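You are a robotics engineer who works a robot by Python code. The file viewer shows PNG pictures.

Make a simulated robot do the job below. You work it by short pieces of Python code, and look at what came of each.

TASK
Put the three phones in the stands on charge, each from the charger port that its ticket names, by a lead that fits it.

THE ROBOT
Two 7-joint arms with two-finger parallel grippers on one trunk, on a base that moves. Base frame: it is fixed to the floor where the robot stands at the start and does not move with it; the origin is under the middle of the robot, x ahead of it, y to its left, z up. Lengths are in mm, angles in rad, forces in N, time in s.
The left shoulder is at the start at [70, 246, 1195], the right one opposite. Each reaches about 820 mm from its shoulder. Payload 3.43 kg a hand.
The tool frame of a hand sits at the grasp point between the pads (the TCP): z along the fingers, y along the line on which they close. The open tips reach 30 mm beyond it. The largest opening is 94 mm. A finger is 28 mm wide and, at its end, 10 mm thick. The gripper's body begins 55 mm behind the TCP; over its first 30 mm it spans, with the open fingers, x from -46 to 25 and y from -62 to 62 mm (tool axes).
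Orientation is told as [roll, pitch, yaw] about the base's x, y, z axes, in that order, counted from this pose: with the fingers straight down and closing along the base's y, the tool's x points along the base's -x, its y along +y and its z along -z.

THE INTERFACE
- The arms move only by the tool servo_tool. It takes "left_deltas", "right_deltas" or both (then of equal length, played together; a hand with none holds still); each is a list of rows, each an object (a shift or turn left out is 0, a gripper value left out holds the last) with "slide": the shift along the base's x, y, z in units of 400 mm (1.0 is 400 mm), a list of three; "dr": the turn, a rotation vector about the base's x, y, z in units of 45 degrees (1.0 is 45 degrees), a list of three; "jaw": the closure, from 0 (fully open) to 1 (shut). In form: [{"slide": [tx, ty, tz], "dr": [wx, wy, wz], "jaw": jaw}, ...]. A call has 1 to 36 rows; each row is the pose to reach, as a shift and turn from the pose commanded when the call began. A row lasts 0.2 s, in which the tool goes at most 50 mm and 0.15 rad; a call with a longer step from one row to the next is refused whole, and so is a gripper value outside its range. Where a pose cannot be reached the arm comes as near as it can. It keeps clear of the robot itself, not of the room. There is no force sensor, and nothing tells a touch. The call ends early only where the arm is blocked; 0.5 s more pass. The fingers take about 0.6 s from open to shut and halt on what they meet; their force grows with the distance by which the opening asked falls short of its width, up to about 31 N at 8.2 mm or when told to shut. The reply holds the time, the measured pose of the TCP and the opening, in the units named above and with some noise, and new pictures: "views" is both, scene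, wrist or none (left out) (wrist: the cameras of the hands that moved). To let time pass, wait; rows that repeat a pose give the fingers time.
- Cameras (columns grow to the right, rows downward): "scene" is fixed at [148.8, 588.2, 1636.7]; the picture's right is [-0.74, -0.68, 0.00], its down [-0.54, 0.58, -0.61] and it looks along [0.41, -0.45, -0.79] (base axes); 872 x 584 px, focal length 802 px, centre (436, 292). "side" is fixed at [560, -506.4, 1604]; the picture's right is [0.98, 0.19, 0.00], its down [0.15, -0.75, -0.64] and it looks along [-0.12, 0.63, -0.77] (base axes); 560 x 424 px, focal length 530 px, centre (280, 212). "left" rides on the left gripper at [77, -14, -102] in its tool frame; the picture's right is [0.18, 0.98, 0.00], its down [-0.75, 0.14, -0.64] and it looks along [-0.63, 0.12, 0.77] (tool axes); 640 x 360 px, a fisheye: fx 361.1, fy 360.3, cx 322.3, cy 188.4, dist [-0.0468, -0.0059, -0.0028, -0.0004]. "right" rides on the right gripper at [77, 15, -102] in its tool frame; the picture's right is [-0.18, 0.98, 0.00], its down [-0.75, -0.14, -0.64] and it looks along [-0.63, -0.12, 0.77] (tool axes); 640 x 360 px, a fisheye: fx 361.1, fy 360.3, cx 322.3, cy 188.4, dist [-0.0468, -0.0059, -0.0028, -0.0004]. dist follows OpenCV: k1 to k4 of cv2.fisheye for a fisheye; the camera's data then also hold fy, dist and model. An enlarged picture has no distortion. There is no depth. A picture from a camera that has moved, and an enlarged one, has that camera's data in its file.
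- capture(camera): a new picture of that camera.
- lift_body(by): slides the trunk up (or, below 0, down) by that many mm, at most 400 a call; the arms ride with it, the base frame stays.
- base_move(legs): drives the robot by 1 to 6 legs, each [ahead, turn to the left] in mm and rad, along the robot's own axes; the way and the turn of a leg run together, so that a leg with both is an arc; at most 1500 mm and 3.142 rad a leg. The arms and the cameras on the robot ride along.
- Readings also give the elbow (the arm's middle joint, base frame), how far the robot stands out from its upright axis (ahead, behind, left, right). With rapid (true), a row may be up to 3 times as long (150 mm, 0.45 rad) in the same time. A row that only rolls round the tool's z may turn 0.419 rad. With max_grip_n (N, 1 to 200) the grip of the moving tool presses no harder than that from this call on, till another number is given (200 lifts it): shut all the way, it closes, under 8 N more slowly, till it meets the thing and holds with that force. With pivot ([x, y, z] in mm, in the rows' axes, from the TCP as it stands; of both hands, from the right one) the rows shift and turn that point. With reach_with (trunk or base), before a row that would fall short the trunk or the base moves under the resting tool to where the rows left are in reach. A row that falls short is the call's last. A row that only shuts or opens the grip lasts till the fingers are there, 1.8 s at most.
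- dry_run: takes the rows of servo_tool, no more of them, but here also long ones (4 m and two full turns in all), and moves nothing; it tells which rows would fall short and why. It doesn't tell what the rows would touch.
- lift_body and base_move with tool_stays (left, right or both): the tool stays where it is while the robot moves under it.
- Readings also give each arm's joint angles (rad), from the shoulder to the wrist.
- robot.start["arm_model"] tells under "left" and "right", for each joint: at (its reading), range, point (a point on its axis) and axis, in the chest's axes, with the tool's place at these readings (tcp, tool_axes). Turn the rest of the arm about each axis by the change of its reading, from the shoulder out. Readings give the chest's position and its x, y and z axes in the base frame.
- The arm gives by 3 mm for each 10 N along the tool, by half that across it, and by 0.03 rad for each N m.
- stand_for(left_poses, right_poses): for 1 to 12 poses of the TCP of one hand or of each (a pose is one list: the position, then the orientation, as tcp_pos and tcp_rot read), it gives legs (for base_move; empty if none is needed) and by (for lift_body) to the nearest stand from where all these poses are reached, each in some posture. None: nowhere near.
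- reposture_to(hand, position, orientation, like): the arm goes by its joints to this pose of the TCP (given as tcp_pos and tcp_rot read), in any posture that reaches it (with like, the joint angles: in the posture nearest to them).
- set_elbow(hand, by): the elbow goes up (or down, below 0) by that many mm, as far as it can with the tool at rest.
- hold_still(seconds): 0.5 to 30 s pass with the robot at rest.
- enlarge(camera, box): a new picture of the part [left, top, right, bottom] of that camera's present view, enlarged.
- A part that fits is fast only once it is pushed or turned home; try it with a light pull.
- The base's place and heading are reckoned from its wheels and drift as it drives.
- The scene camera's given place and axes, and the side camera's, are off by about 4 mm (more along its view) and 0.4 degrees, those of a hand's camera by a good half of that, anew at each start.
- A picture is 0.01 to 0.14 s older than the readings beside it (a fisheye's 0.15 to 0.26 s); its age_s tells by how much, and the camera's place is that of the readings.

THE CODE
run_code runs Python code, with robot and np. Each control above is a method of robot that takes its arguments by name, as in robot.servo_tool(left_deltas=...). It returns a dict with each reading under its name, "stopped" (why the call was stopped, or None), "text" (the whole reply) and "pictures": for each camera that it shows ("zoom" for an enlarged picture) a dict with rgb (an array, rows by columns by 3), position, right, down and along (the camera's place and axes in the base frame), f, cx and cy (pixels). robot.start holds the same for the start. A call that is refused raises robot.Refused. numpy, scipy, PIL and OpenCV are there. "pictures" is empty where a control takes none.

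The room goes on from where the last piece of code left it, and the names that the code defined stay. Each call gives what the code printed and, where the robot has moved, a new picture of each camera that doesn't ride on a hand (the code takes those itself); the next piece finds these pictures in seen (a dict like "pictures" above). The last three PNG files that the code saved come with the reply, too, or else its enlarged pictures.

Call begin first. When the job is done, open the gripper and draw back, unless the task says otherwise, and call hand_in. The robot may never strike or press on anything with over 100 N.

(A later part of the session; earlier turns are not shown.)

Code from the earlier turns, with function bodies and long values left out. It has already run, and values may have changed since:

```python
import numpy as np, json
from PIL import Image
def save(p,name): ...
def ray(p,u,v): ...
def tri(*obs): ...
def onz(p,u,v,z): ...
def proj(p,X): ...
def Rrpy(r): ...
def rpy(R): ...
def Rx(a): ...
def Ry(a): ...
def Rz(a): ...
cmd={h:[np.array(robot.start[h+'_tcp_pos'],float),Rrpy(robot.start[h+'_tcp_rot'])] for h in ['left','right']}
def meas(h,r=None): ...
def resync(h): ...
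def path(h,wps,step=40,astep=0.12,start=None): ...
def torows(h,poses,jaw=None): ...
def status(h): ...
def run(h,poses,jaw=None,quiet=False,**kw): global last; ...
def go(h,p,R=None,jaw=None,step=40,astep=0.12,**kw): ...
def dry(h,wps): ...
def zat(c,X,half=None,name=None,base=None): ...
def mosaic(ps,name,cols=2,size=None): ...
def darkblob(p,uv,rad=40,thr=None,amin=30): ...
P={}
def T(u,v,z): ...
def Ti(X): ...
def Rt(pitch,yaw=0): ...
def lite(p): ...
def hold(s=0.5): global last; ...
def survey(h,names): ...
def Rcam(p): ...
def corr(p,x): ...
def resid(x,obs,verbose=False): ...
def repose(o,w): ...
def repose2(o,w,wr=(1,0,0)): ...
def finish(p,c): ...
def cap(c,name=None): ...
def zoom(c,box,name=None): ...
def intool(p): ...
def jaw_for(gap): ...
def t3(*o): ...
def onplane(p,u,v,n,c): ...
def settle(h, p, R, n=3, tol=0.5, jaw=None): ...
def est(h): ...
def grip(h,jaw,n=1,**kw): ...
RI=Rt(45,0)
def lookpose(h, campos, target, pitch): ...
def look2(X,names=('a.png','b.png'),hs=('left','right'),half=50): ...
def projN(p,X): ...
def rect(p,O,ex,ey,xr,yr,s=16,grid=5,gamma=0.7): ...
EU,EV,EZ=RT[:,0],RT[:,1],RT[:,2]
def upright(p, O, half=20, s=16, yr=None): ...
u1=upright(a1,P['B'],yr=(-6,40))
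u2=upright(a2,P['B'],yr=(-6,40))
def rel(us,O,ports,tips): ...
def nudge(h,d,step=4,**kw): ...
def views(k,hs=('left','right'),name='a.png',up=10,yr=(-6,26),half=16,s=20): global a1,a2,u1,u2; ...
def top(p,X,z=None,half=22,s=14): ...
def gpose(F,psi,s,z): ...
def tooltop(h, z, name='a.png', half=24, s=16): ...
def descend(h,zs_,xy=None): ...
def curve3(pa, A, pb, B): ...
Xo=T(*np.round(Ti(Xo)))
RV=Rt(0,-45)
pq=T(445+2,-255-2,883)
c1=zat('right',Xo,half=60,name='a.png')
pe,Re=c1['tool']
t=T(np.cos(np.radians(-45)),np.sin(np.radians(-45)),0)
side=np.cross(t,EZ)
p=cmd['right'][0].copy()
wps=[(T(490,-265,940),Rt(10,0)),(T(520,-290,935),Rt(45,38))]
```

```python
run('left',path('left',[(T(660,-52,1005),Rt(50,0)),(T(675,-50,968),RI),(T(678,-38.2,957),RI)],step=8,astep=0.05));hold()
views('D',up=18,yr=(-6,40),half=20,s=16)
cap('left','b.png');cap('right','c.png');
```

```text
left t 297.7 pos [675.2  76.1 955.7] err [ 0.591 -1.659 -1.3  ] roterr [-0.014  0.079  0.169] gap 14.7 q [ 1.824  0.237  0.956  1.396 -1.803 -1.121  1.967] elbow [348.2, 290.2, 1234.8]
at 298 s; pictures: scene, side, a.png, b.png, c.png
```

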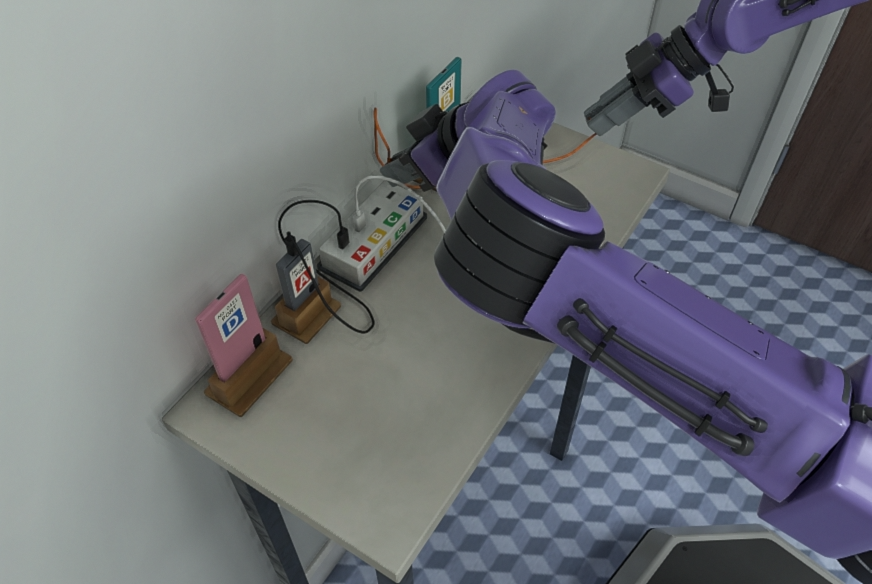

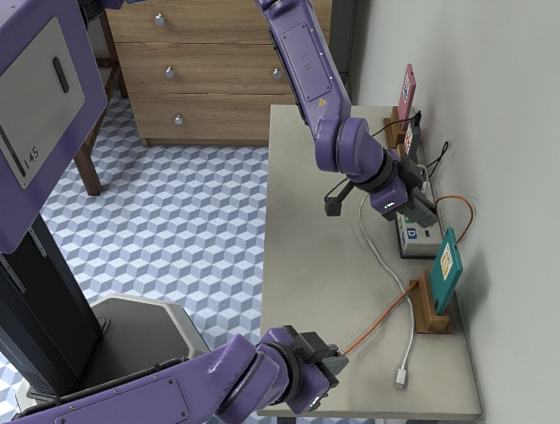

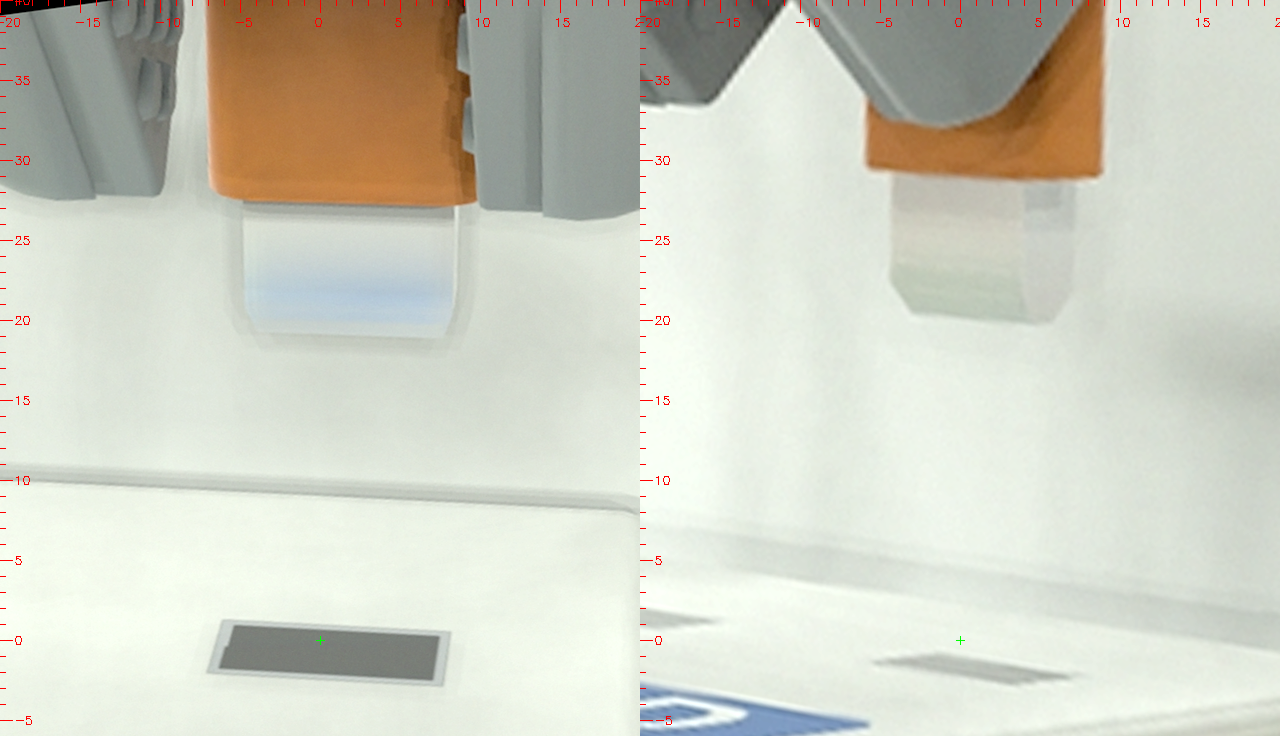

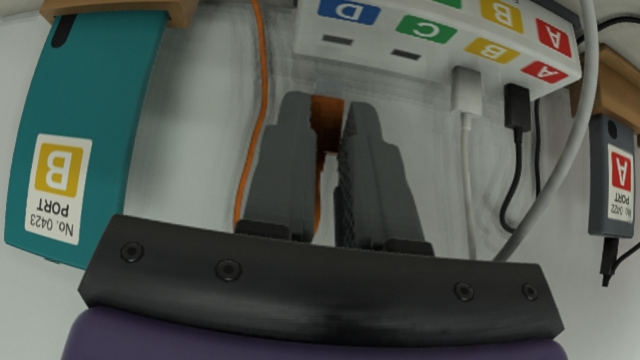

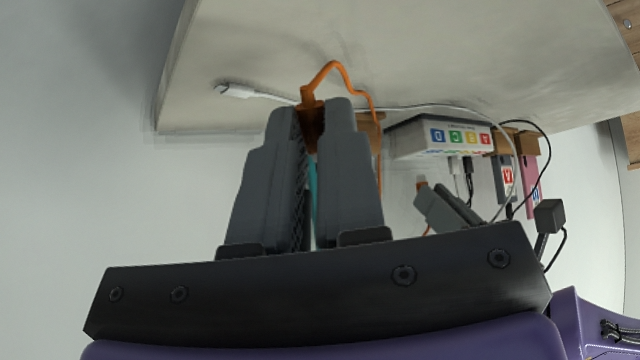

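```python
d=rel((u1,u2),P['D'],[(329.5,652),(334,668)],[(350,327),(342.5,318)])
nudge('left',[-d[0],-d[1],-(d[2]-4)])
views('D',yr=(-6,20))
```

```text
tip-port (u,v,z) [-0.414 -1.215 22.049] z each [22.047 22.052]
cmd [678.414 -36.985 938.951] meas [678.974 -37.211 939.4  ] est [678.919 -37.198 938.855] rot [-0.061  0.026  0.168] gap 14.7
at 300 s; pictures: scene, side, a.png
```

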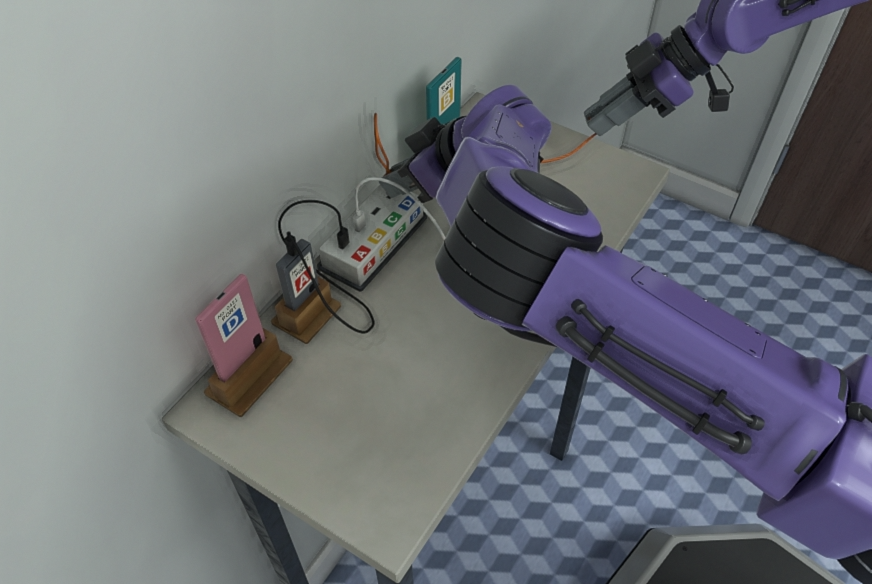

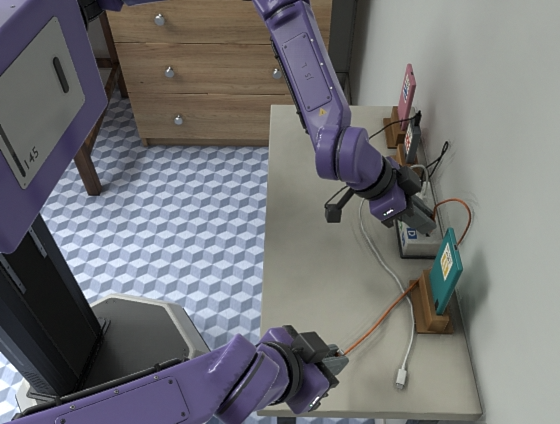

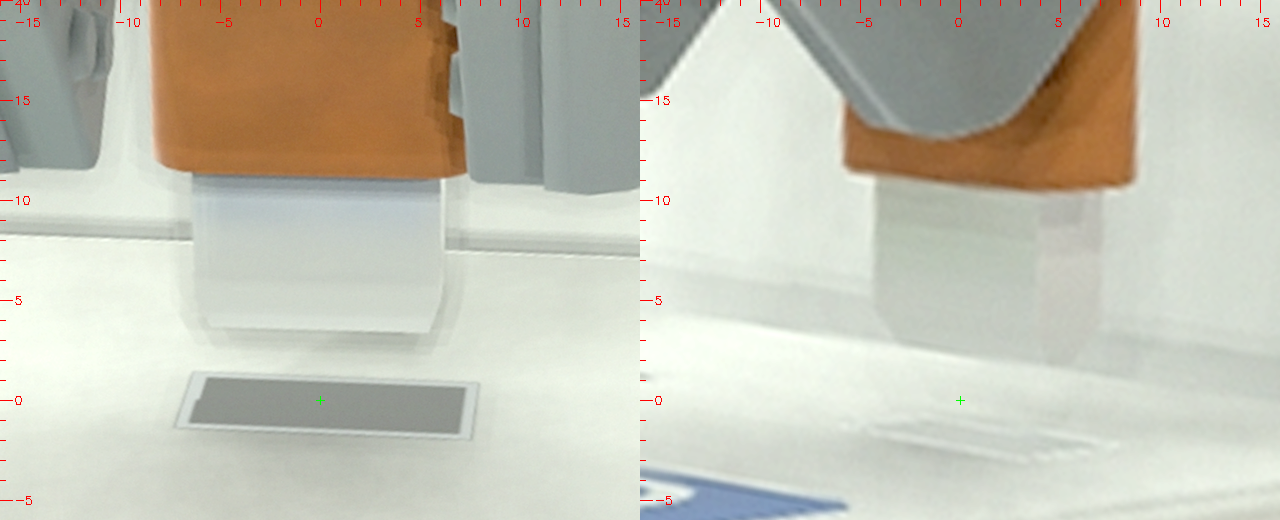

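```python
d=rel((u1,u2),P['D'],[(328,406),(352,439)],[(319,322),(348.5,354)])
nudge('left',[-d[0],-d[1],-2])
nudge('left',[0,0,-5.5],step=1.5)
views('D',name='a.png',yr=(-6,14))
```

```text
tip-port (u,v,z) [0.196 0.472 4.331] z each [4.439 4.223]
cmd [678.218 -37.457 936.951] meas [677.801 -38.125 936.5  ] est [677.869 -38.379 936.13 ] rot [0.005 0.051 0.138] gap 14.7
cmd [678.218 -37.457 931.451] meas [677.686 -38.206 931.3  ] est [678.1   -38.64  932.552] rot [-0.053 -0.198  0.159] gap 14.7
at 303 s; pictures: scene, side, a.png
```

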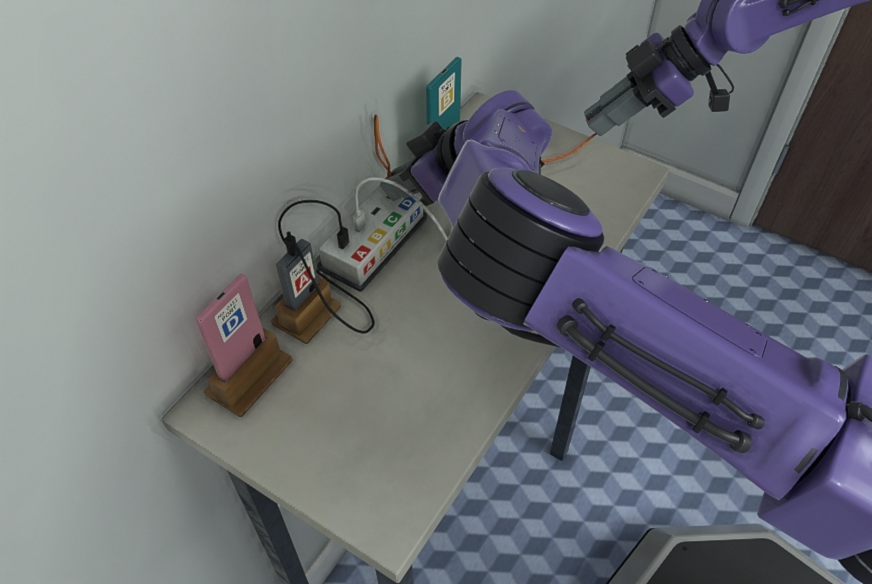

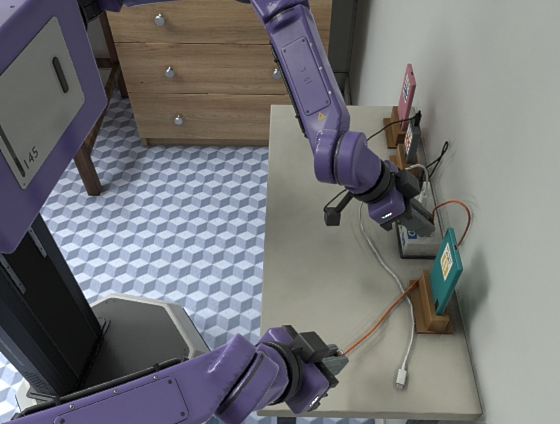

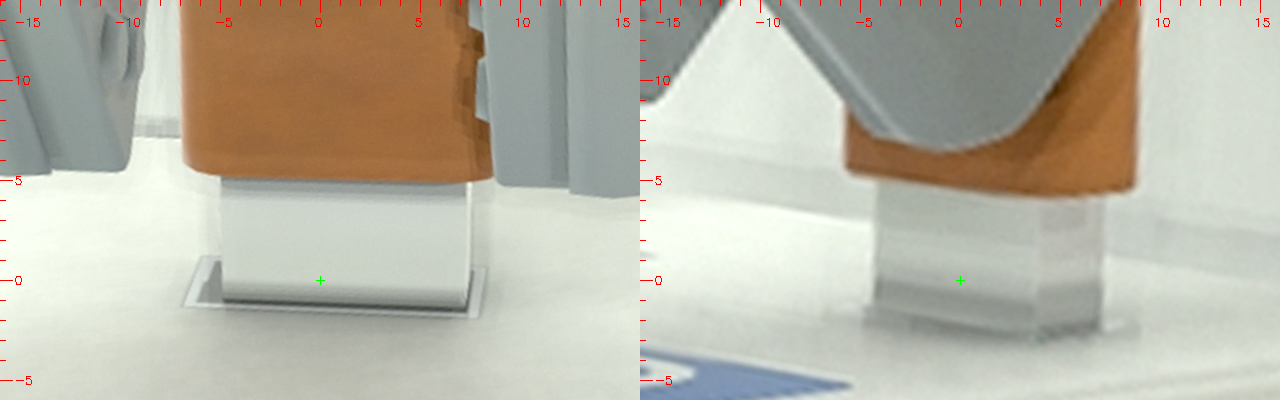

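```python
nudge('left',[0.2,0.5,-3],step=1)
nudge('left',[0.4,0,-3],step=1)
views('D',name='a.png',yr=(-6,14))
nudge('left',[0.5,0,-3],step=1)
nudge('left',[0.3,0,-2],step=1)
views('D',name='b.png',yr=(-6,14))
```

```text
cmd [678.418 -36.957 928.451] meas [678.301 -36.993 930.   ] est [678.081 -37.123 931.098] rot [-0.111 -0.399 -0.03 ] gap 14.7
cmd [678.818 -36.957 925.451] meas [679.056 -37.326 929.9  ] est [678.645 -36.998 930.125] rot [-0.023 -0.498  0.076] gap 14.7
cmd [679.318 -36.957 922.451] meas [678.002 -37.55  929.   ] est [677.842 -37.848 928.872] rot [-0.014 -0.791  0.043] gap 14.7
cmd [679.618 -36.957 920.451] meas [677.424 -37.958 924.8  ] est [677.81  -37.549 924.713] rot [-0.06  -0.608  0.017] gap 14.7
at 309 s; pictures: scene, side, a.png, b.png
```

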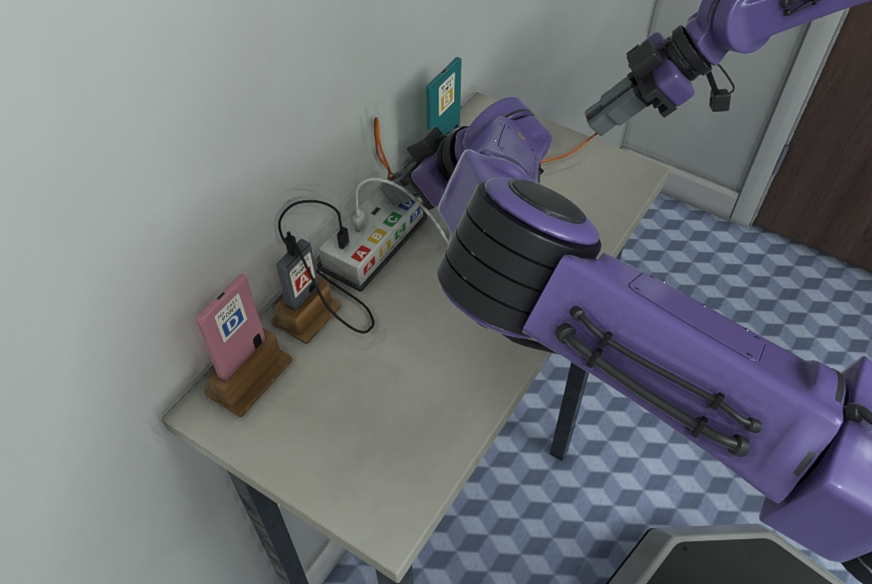

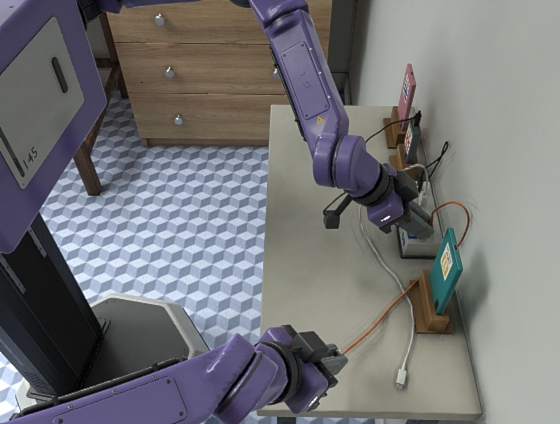

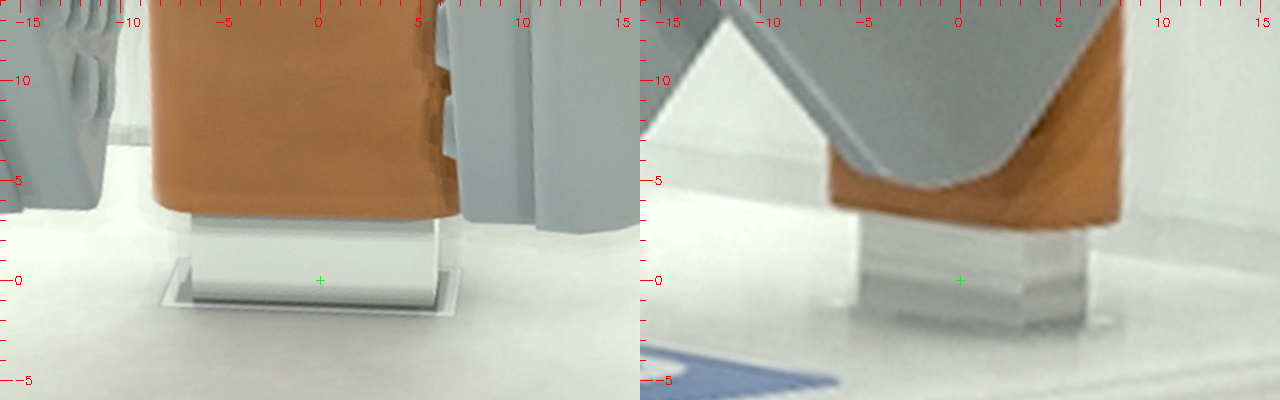

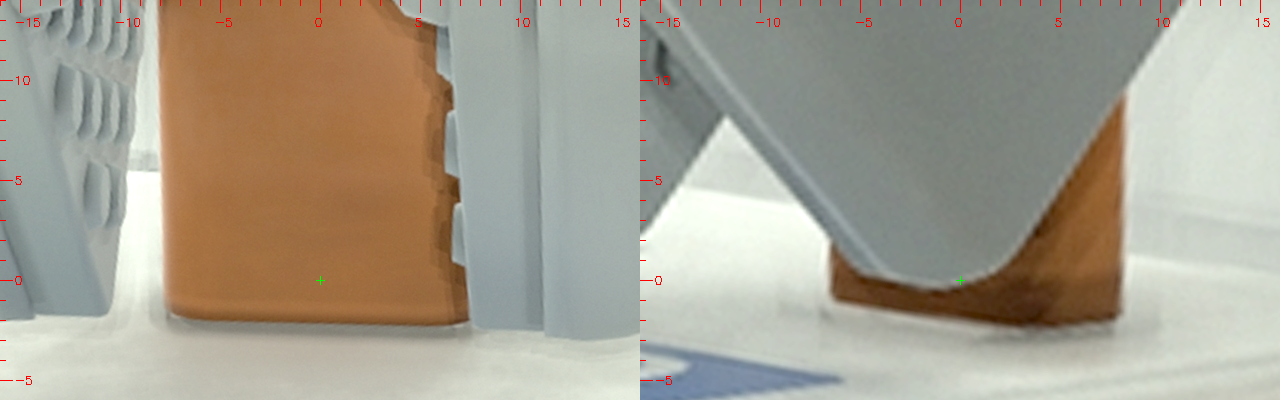

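```python
nudge('left',[0.1,0,-2],step=1)
nudge('left',[0.1,0,-1.5],step=1)
go('left',T(678.0,-37.3,924.3),step=2);hold()
nudge('left',[0,0,1.5],step=1)
views('D',name='a.png',yr=(-6,10))
nudge('left',[0,0,-1.8],step=1)
grip('left',jaw_for(24),n=3)
go('left',T(660,-42,940),step=6)
run('left',path('left',[(T(635,-55,985),RI),(T(600,-50,1050),RI)],step=12));hold()
views('D',name='b.png',yr=(-6,30),half=20,s=16)
```

```text
cmd [679.718 -36.957 918.451] meas [677.326 -37.941 924.4  ] est [677.436 -37.793 923.921] rot [-0.085 -0.668  0.018] gap 14.7
cmd [679.818 -36.957 916.951] meas [677.326 -37.941 924.3  ] est [677.672 -37.541 924.598] rot [-0.104 -0.828  0.116] gap 14.7
left t 311.9 pos [674.3  78.  924.6] err [-0.155 -0.646  0.3  ] roterr [ 0.035 -0.203  0.112] gap 14.7 q [ 1.759  0.222  0.939  1.363 -1.88  -1.089  2.004] elbow [357.1, 288.0, 1217.9]
cmd [678.  -37.3 925.8] meas [677.492 -37.564 924.8  ] est [678.104 -37.673 925.735] rot [-0.088  0.082  0.025] gap 14.7
cmd [678.  -37.3 924. ] meas [677.475 -37.662 924.7  ] est [677.527 -37.053 925.094] rot [-0.029 -0.116  0.107] gap 14.7
left t 315.6 pos [674.3  77.1 922.9] err [-0.155 -1.546 -1.1  ] roterr [-0.024 -0.097  0.014] gap 24.0 q [ 1.758  0.218  0.935  1.36  -1.876 -1.089  2.004] elbow [355.0, 286.6, 1216.9]
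left t 317.1 pos [655.7  70.1 938. ] err [-1.818 -0.851 -2.   ] roterr [-0.024 -0.097  0.014] gap 24.0 q [ 1.812  0.232  0.937  1.452 -1.85  -1.143  2.059] elbow [352.0, 286.5, 1231.4]
left t 320.0 pos [ 600.9   50.8 1050.8] err [ 1.145 -2.055  0.8  ] roterr [-0.005 -0.21   0.072] gap 24.0 q [ 2.07   0.309  1.031  1.723 -1.602 -1.354  2.112] elbow [326.3, 309.1, 1304.0]
at 320 s; pictures: scene, side, a.png, b.png
```

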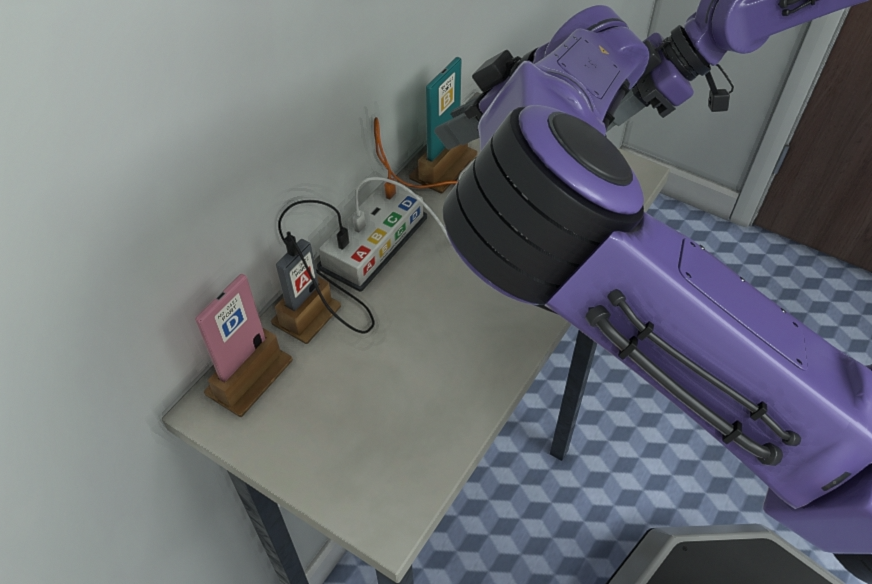

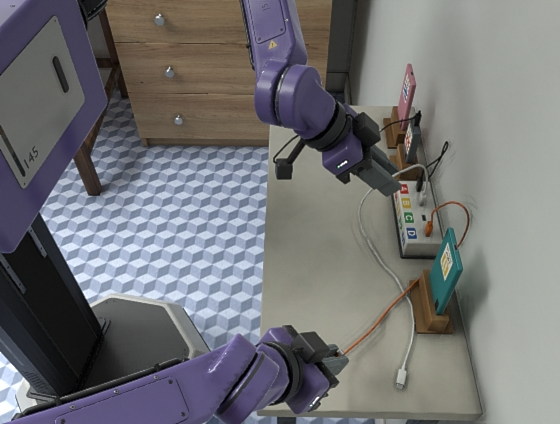

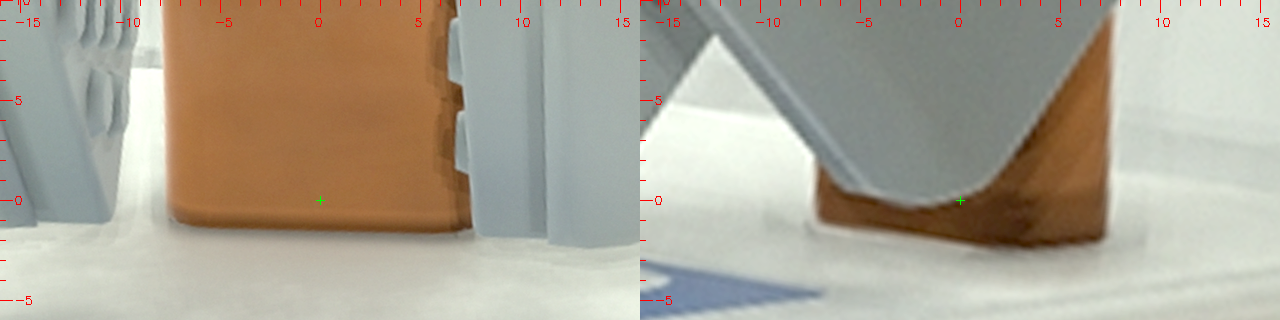

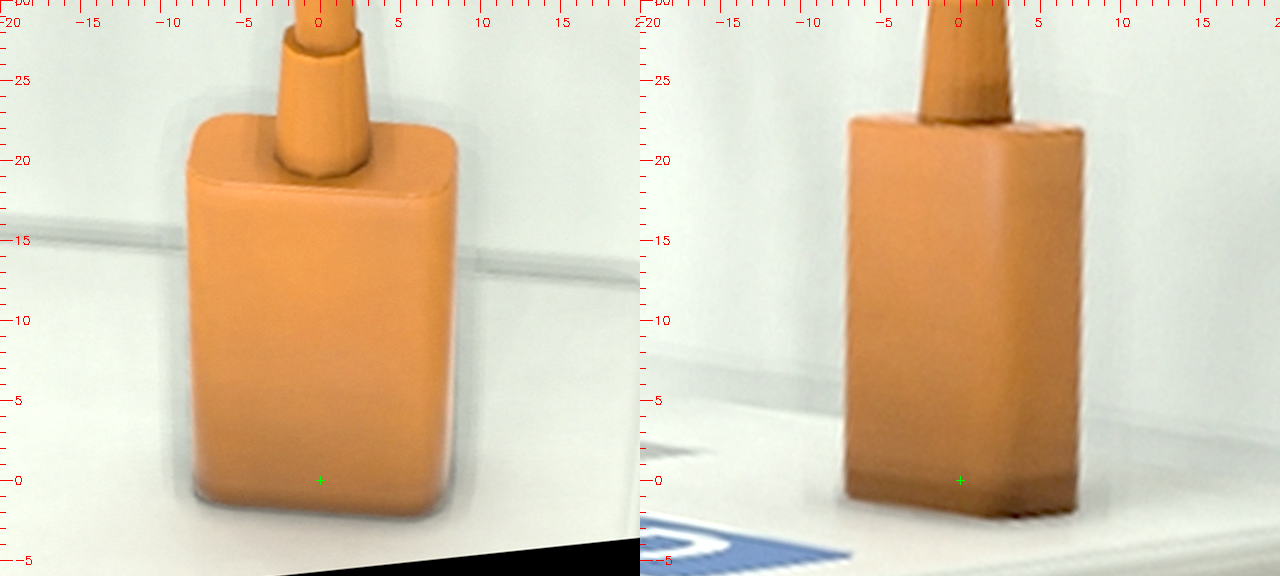

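```python
run('left',path('left',[(T(560,100,1100),Rt(30,-10)),(T(470,330,1110),Rt(0,-30))],step=30))
wps=[(T(510,-230,940),Rt(10,60)),(T(495,-110,925),Rt(0,85)),(T(500,-10,905),Rt(0,90))]
dry('right',wps+[(T(500,-10,882),Rt(0,90))])
run('right',path('right',wps,step=18,astep=0.09));hold()
cap('right','a.png');
```

```text
left t 324.0 pos [ 406.9  405.  1109.7] err [-0.073 -0.183 -0.3  ] roterr [-0.006 -0.181 -0.197] gap 24.0 q [ 2.506  1.497  0.953  1.993 -0.534 -2.311  0.991] elbow [112.0, 530.5, 1207.1]
every row is in reach
right t 328.8 pos [495.4  74.5 906.1] err [ 0.994 -0.751  1.1  ] roterr [-0.008 -0.292 -0.162] gap 10.8 q [ 1.751 -0.052  1.077  1.265 -0.838 -1.37  -0.15 ] elbow [357.0, -206.8, 1217.0]
at 329 s; pictures: scene, side, a.png
```

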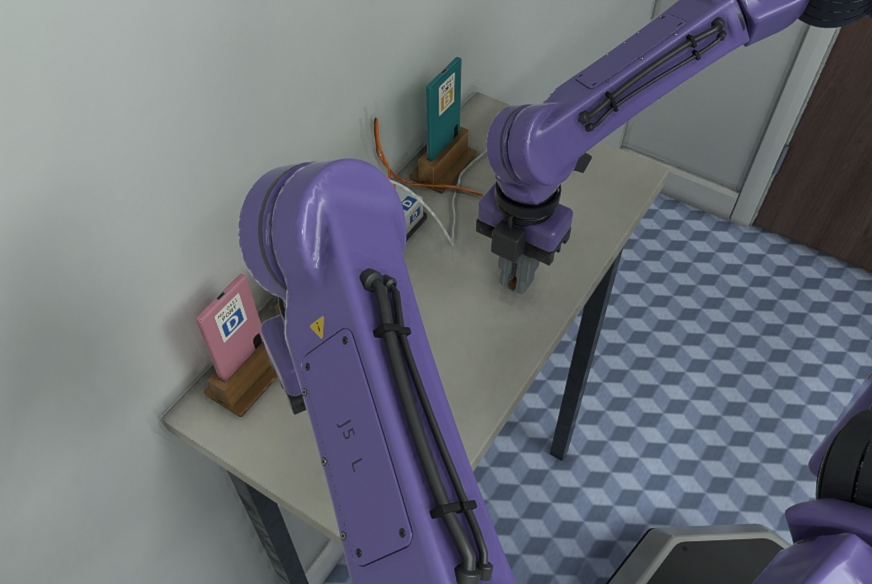

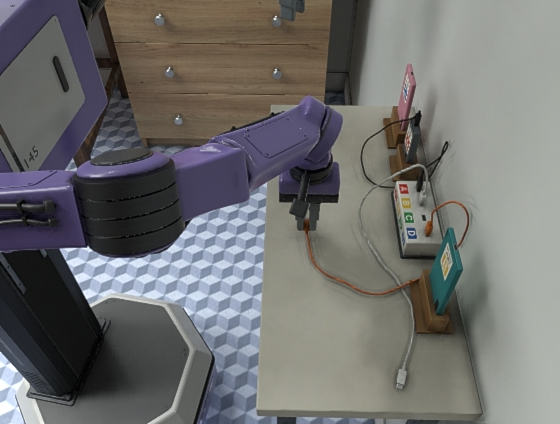

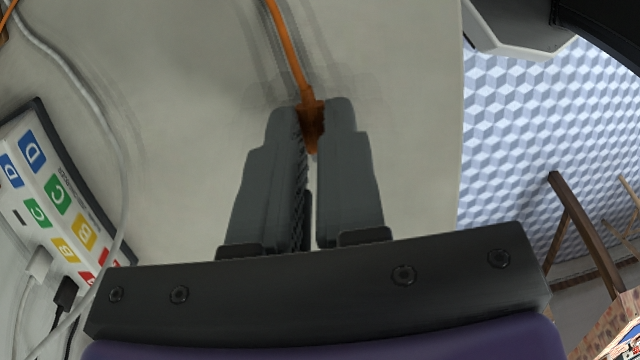

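```python
go('right',T(520,25,897),step=10)
descend('right',[886,883,882])
grip('right',jaw_for(18),n=3);hold(1.0)
cap('right','a.png')
go('right',T(520,25,930),step=6);hold(1.0)
cap('right','b.png')
```

```text
right t 330.8 pos [508.  111.7 898.2] err [-0.157 -1.444  1.2  ] roterr [ 0.105 -0.273 -0.163] gap 10.8 q [ 1.689 -0.195  1.096  1.038 -0.791 -1.436 -0.19 ] elbow [349.0, -164.5, 1194.8]
886 meas [519.162  24.593 885.6  ] est [519.099  24.746 885.361] [-0.054 -0.234 -0.129]
883 meas [518.275  24.746 881.4  ] est [518.419  24.272 881.998] [-0.1   -0.244 -0.16 ]
882 meas [519.508  24.837 883.6  ] est [519.085  24.87  883.026] [ 0.014 -0.232 -0.13 ]
right t 335.4 pos [507.8 113.1 883.4] err [-0.357 -0.044  1.4  ] roterr [-0.008 -0.292 -0.162] gap 17.8 q [ 1.662 -0.209  1.075  1.016 -0.806 -1.408 -0.204] elbow [347.3, -157.7, 1184.7]
right t 338.4 pos [508.5 111.8 930.1] err [ 0.343 -1.344  0.1  ] roterr [ 0.011 -0.405 -0.162] gap 17.7 q [ 1.763 -0.185  1.107  1.066 -0.723 -1.473 -0.178] elbow [350.5, -168.6, 1215.7]
at 339 s; pictures: scene, side, a.png, b.png
```

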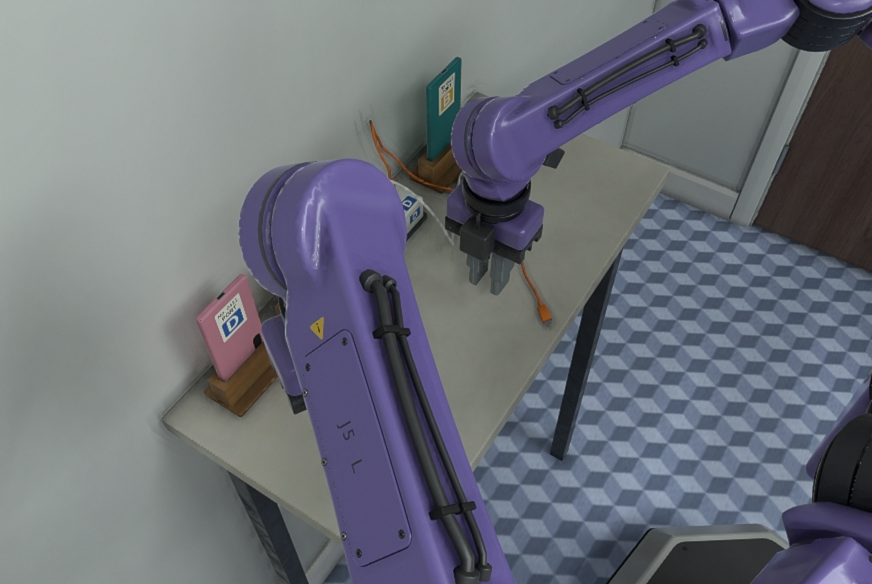

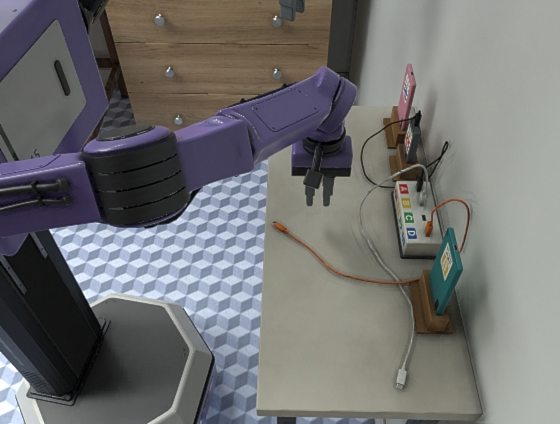

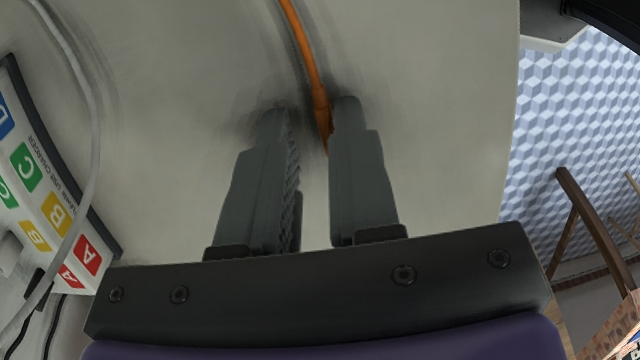

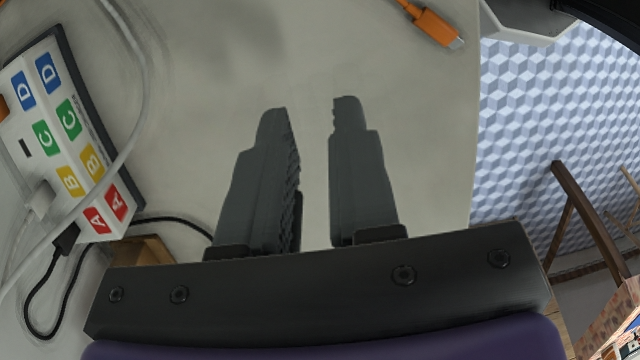

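```python
b=cap('right');Xo=onz(b,438,27,855);print(Ti(Xo))
Xo=T(*np.round(Ti(Xo)))
i1=top(zat('side',Xo),Xo,half=30,s=10)
run('right',path('right',[(T(510,0,1030),Rt(0,85)),(T(430,-280,1120),Rt(0,50)),(T(330,-400,1150),Rt(0,30))],step=35));hold()
i2=top(zat('side',Xo),Xo,half=30,s=10);i3=top(zat('scene',Xo),Xo,half=30,s=10)
mosaic([i1,i2,i3],'a.png',cols=3)
```

```text
[454.412  -2.041 855.   ]
origin [454.  -2. 855.]
right t 343.4 pos [ 395.5 -338.7 1149.8] err [ 2.232 -0.706 -0.2  ] roterr [ 0.389 -0.198 -0.036] gap 17.7 q [ 2.724  1.321  0.827  2.056 -0.361 -2.255  0.799] elbow [126.7, -520.6, 1253.8]
origin [454.  -2. 855.]
origin [454.  -2. 855.]
at 344 s; pictures: scene, side, a.png
```

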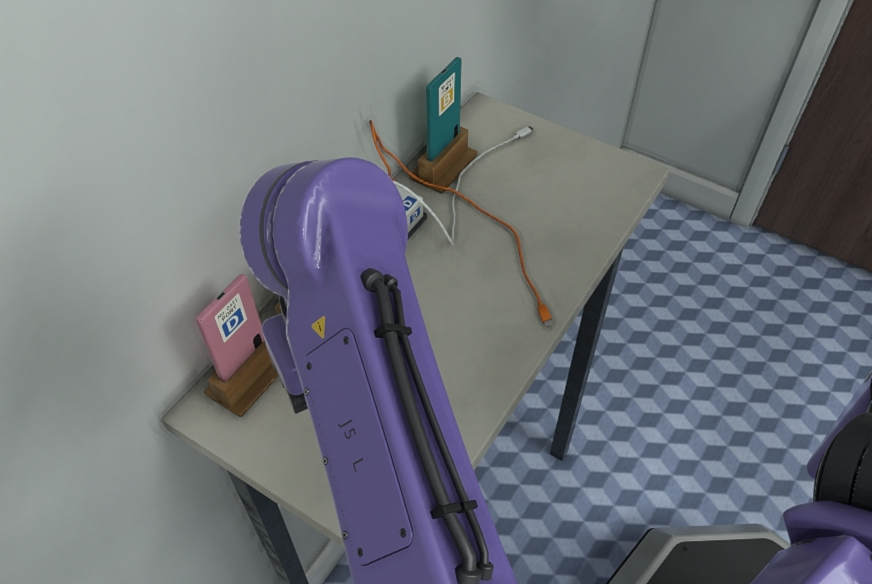

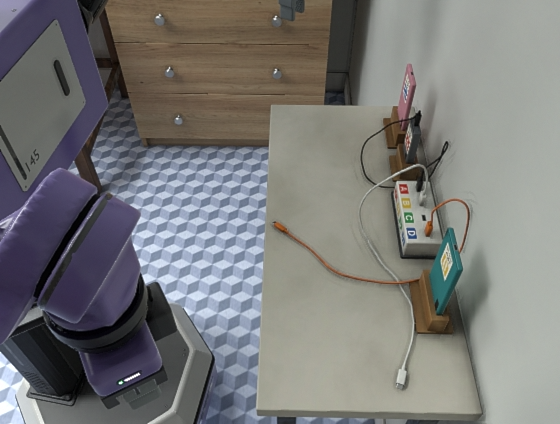

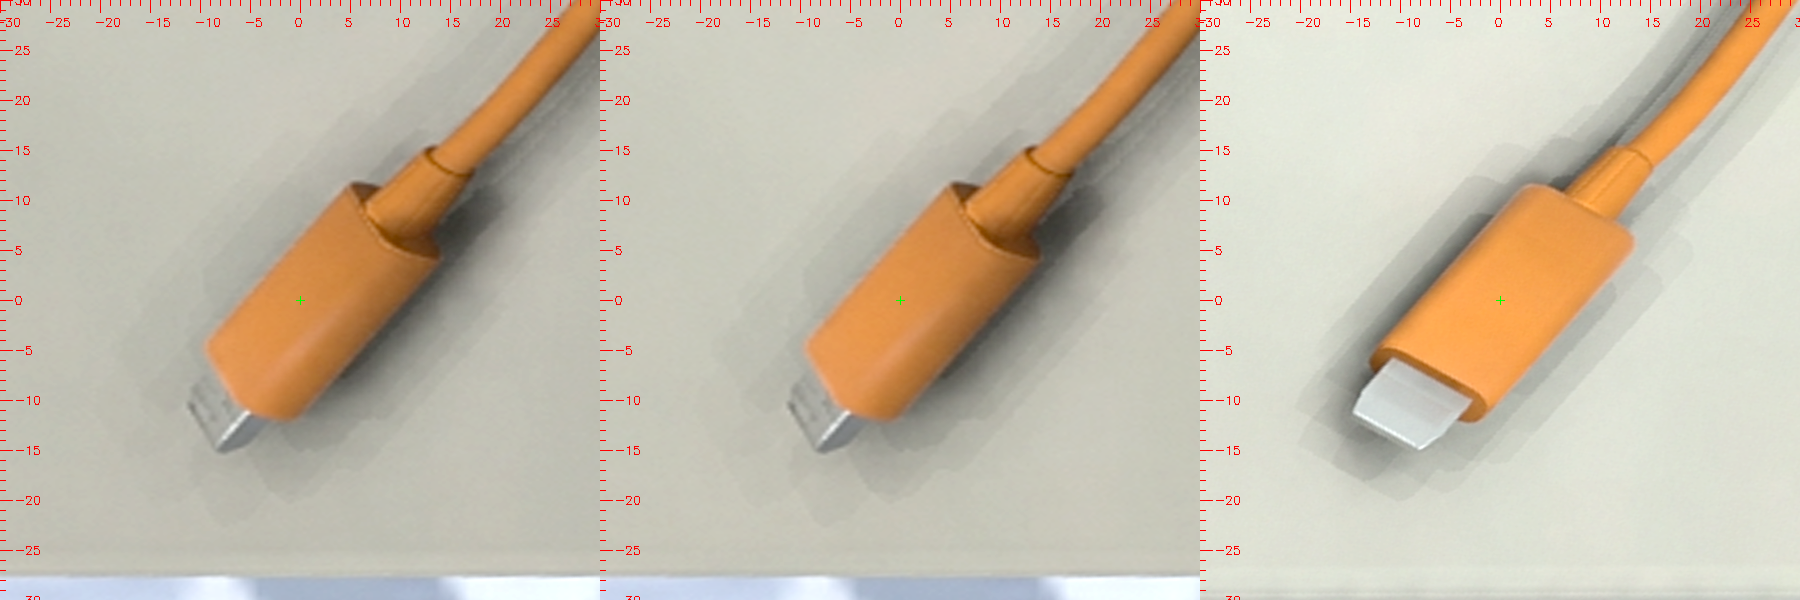

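```python
psi=140
F=(454-8.4,-2+7.0)
pg,RG=gpose(F,psi,28,882)
wps=[(T(480,100,1060),Rt(-10,-40)),(pg+[0,0,90],RG)]
dry('left',wps+[(pg,RG)])
run('left',path('left',wps,step=30),jaw=jaw_for(30))
go('left',pg+[0,0,30],RG,step=12);hold()
fr=tooltop('left',856)
cap('left','b.png');
```

```text
every row is in reach
left t 347.3 pos [462.8  68.1 972.7] err [0.354 1.412 0.7  ] roterr [-0.257  0.123  0.174] gap 29.9 q [ 1.862 -0.044  0.82   1.065  0.241 -2.384  1.18 ] elbow [353.8, 215.5, 1235.6]
left t 348.8 pos [463.4  66.9 912.3] err [0.954 0.212 0.3  ] roterr [-0.187  0.082  0.093] gap 29.9 q [ 1.716 -0.072  0.819  0.976  0.098 -2.295  1.105] elbow [356.7, 202.7, 1195.8]
tool [467.926 -12.47  912.155] psi 140.12955945674267 px: x=(c/16-24), y=50-r/16
at 349 s; pictures: scene, side, a.png, b.png
```

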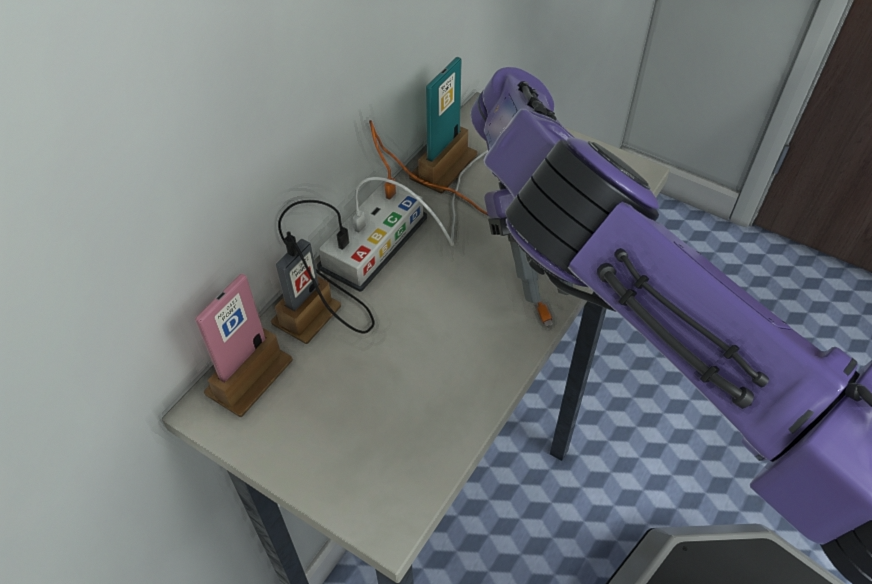

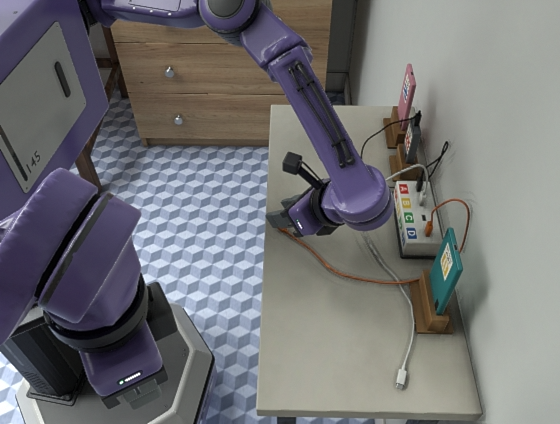

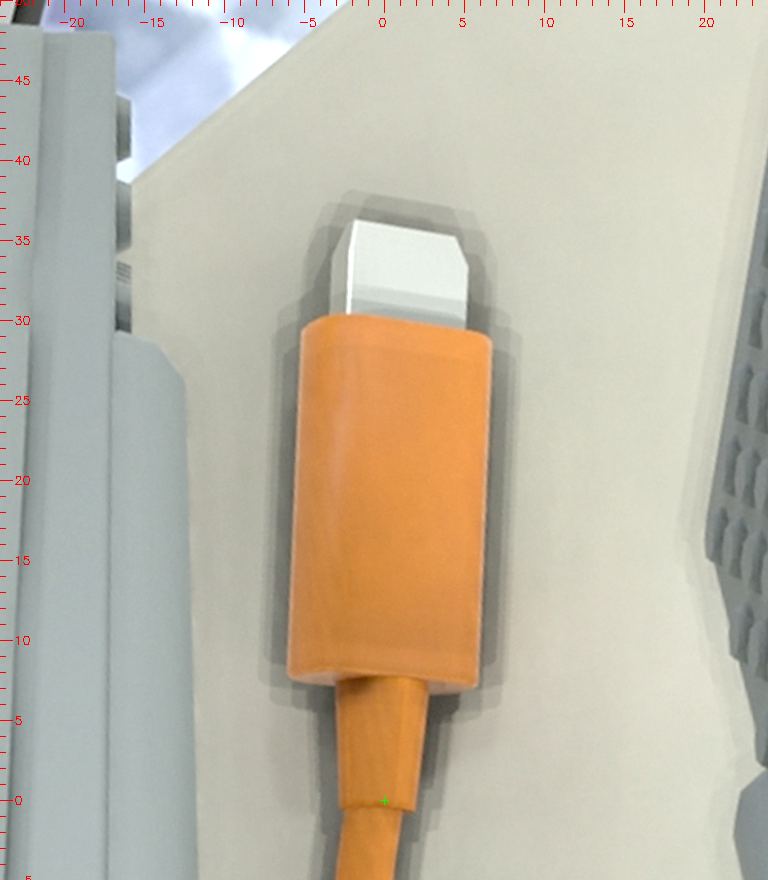

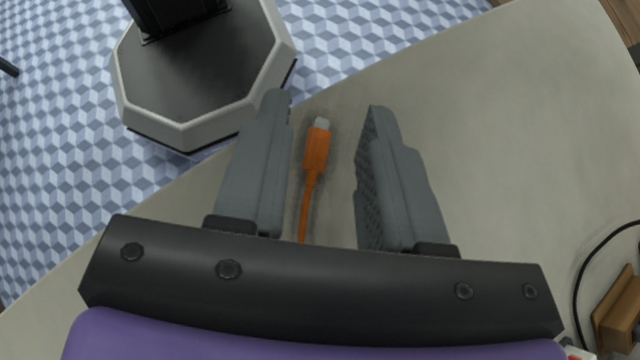

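```python
O,side,t=fr
RG=Rt(-45,psi-180-2)
go('left',cmd['left'][0]+(-0.6)*side+0.3*t+[0,0,-17],RG,step=5,jaw=jaw_for(22))
descend('left',[888,884.5])
grip('left',jaw_for(15),quiet=True)
grip('left',jaw_for(11.3),n=3);hold()
tooltop('left',856,'a.png',half=16,s=14)
descend('left',[883,882,881.3])
tooltop('left',856,'b.png',half=16,s=14)
```

```text
left t 350.5 pos [462.   66.4 895.6] err [0.114 0.081 0.6  ] roterr [-0.084  0.094  0.007] gap 22.0 q [ 1.677 -0.091  0.81   0.946  0.052 -2.274  1.061] elbow [356.7, 201.0, 1185.9]
888 meas [466.686 -14.242 887.7  ] est [466.124 -13.629 887.559] [-0.079  0.08   0.015]
884.5 meas [467.342 -14.558 885.3  ] est [466.36  -14.669 884.639] [-0.136  0.045  0.016]
left t 354.3 pos [463.3  64.9 885.1] err [ 1.414 -1.419  0.6  ] roterr [-0.05   0.072 -0.034] gap 11.4 q [ 1.648 -0.106  0.801  0.915  0.037 -2.264  1.045] elbow [355.6, 196.8, 1175.2]
tool [466.591 -15.016 884.447] psi 137.993618761953 px: x=(c/14-16), y=50-r/14
883 meas [467.406 -14.773 884.9  ] est [466.437 -14.918 884.241] [-0.11   0.024  0.003]
882 meas [466.859 -15.591 882.2  ] est [466.72  -15.474 882.048] [-0.11   0.082  0.002]
881.3 meas [466.142 -14.453 881.8  ] est [466.036 -14.157 880.892] [-0.118  0.057  0.007]
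tool [466.036 -14.157 880.892] psi 138.00746284822122 px: x=(c/14-16), y=50-r/14
at 358 s; pictures: scene, side, a.png, b.png
```

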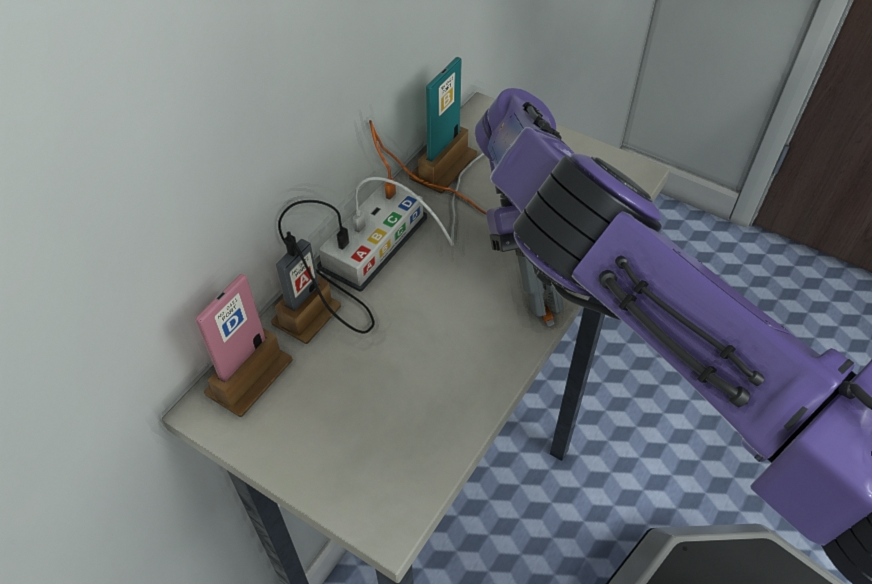

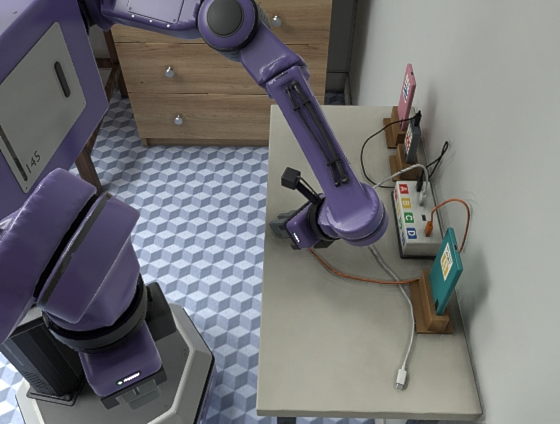

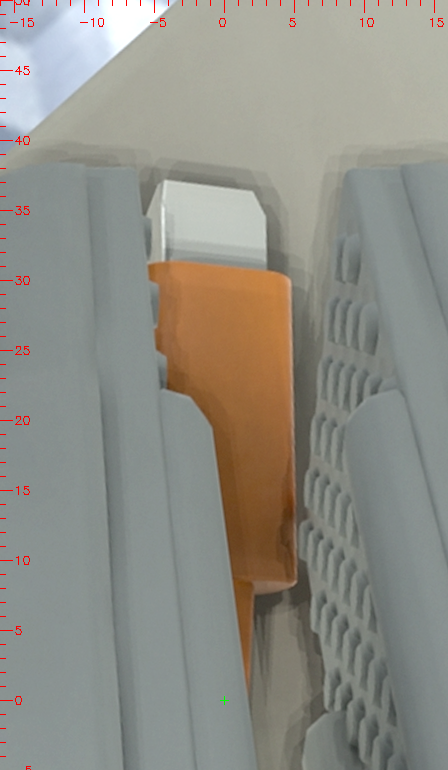

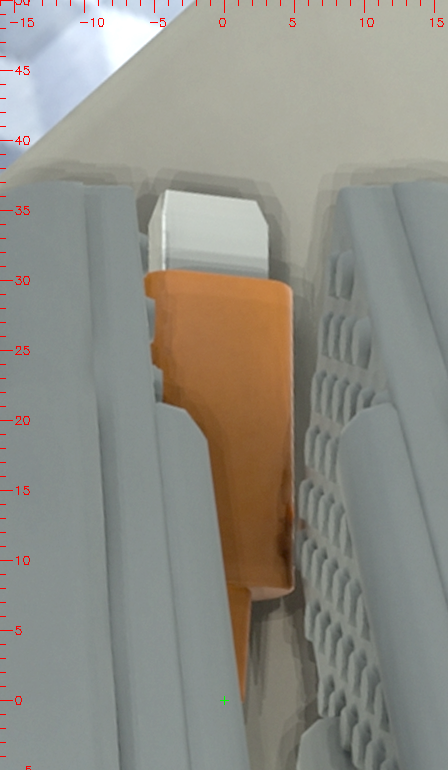

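```python
p=cmd['left'][0].copy();p[2]=881.8;go('left',p,quiet=True)
grip('left',jaw_for(8),n=3);hold(1)
tooltop('left',856,'a.png',half=16,s=14)
grip('left',1.0,n=4);hold(2)
tooltop('left',856,'b.png',half=16,s=14);status('left')
```

```text
left t 359.3 pos [461.7  65.  881.8] err [-0.186 -1.319  0.   ] roterr [-0.05   0.072 -0.034] gap 11.3 q [ 1.642 -0.108  0.799  0.913  0.033 -2.258  1.04 ] elbow [356.3, 193.6, 1175.0]
tool [465.986 -14.333 880.896] psi 138.00742652510112 px: x=(c/14-16), y=50-r/14
left t 361.5 pos [461.8  65.1 881.7] err [-0.086 -1.219 -0.1  ] roterr [-0.05   0.072 -0.034] gap 11.1 q [ 1.644 -0.106  0.798  0.913  0.031 -2.257  1.04 ] elbow [356.3, 193.6, 1175.0]
tool [465.846 -14.001 880.796] psi 138.0173195685985 px: x=(c/14-16), y=50-r/14
left t 363.5 pos [461.6  65.2 881.7] err [-0.286 -1.119 -0.1  ] roterr [-0.05   0.072 -0.034] gap 11.1 q [ 1.644 -0.106  0.798  0.915  0.031 -2.257  1.04 ] elbow [356.3, 193.6, 1175.0]
at 364 s; pictures: scene, side, a.png, b.png
```

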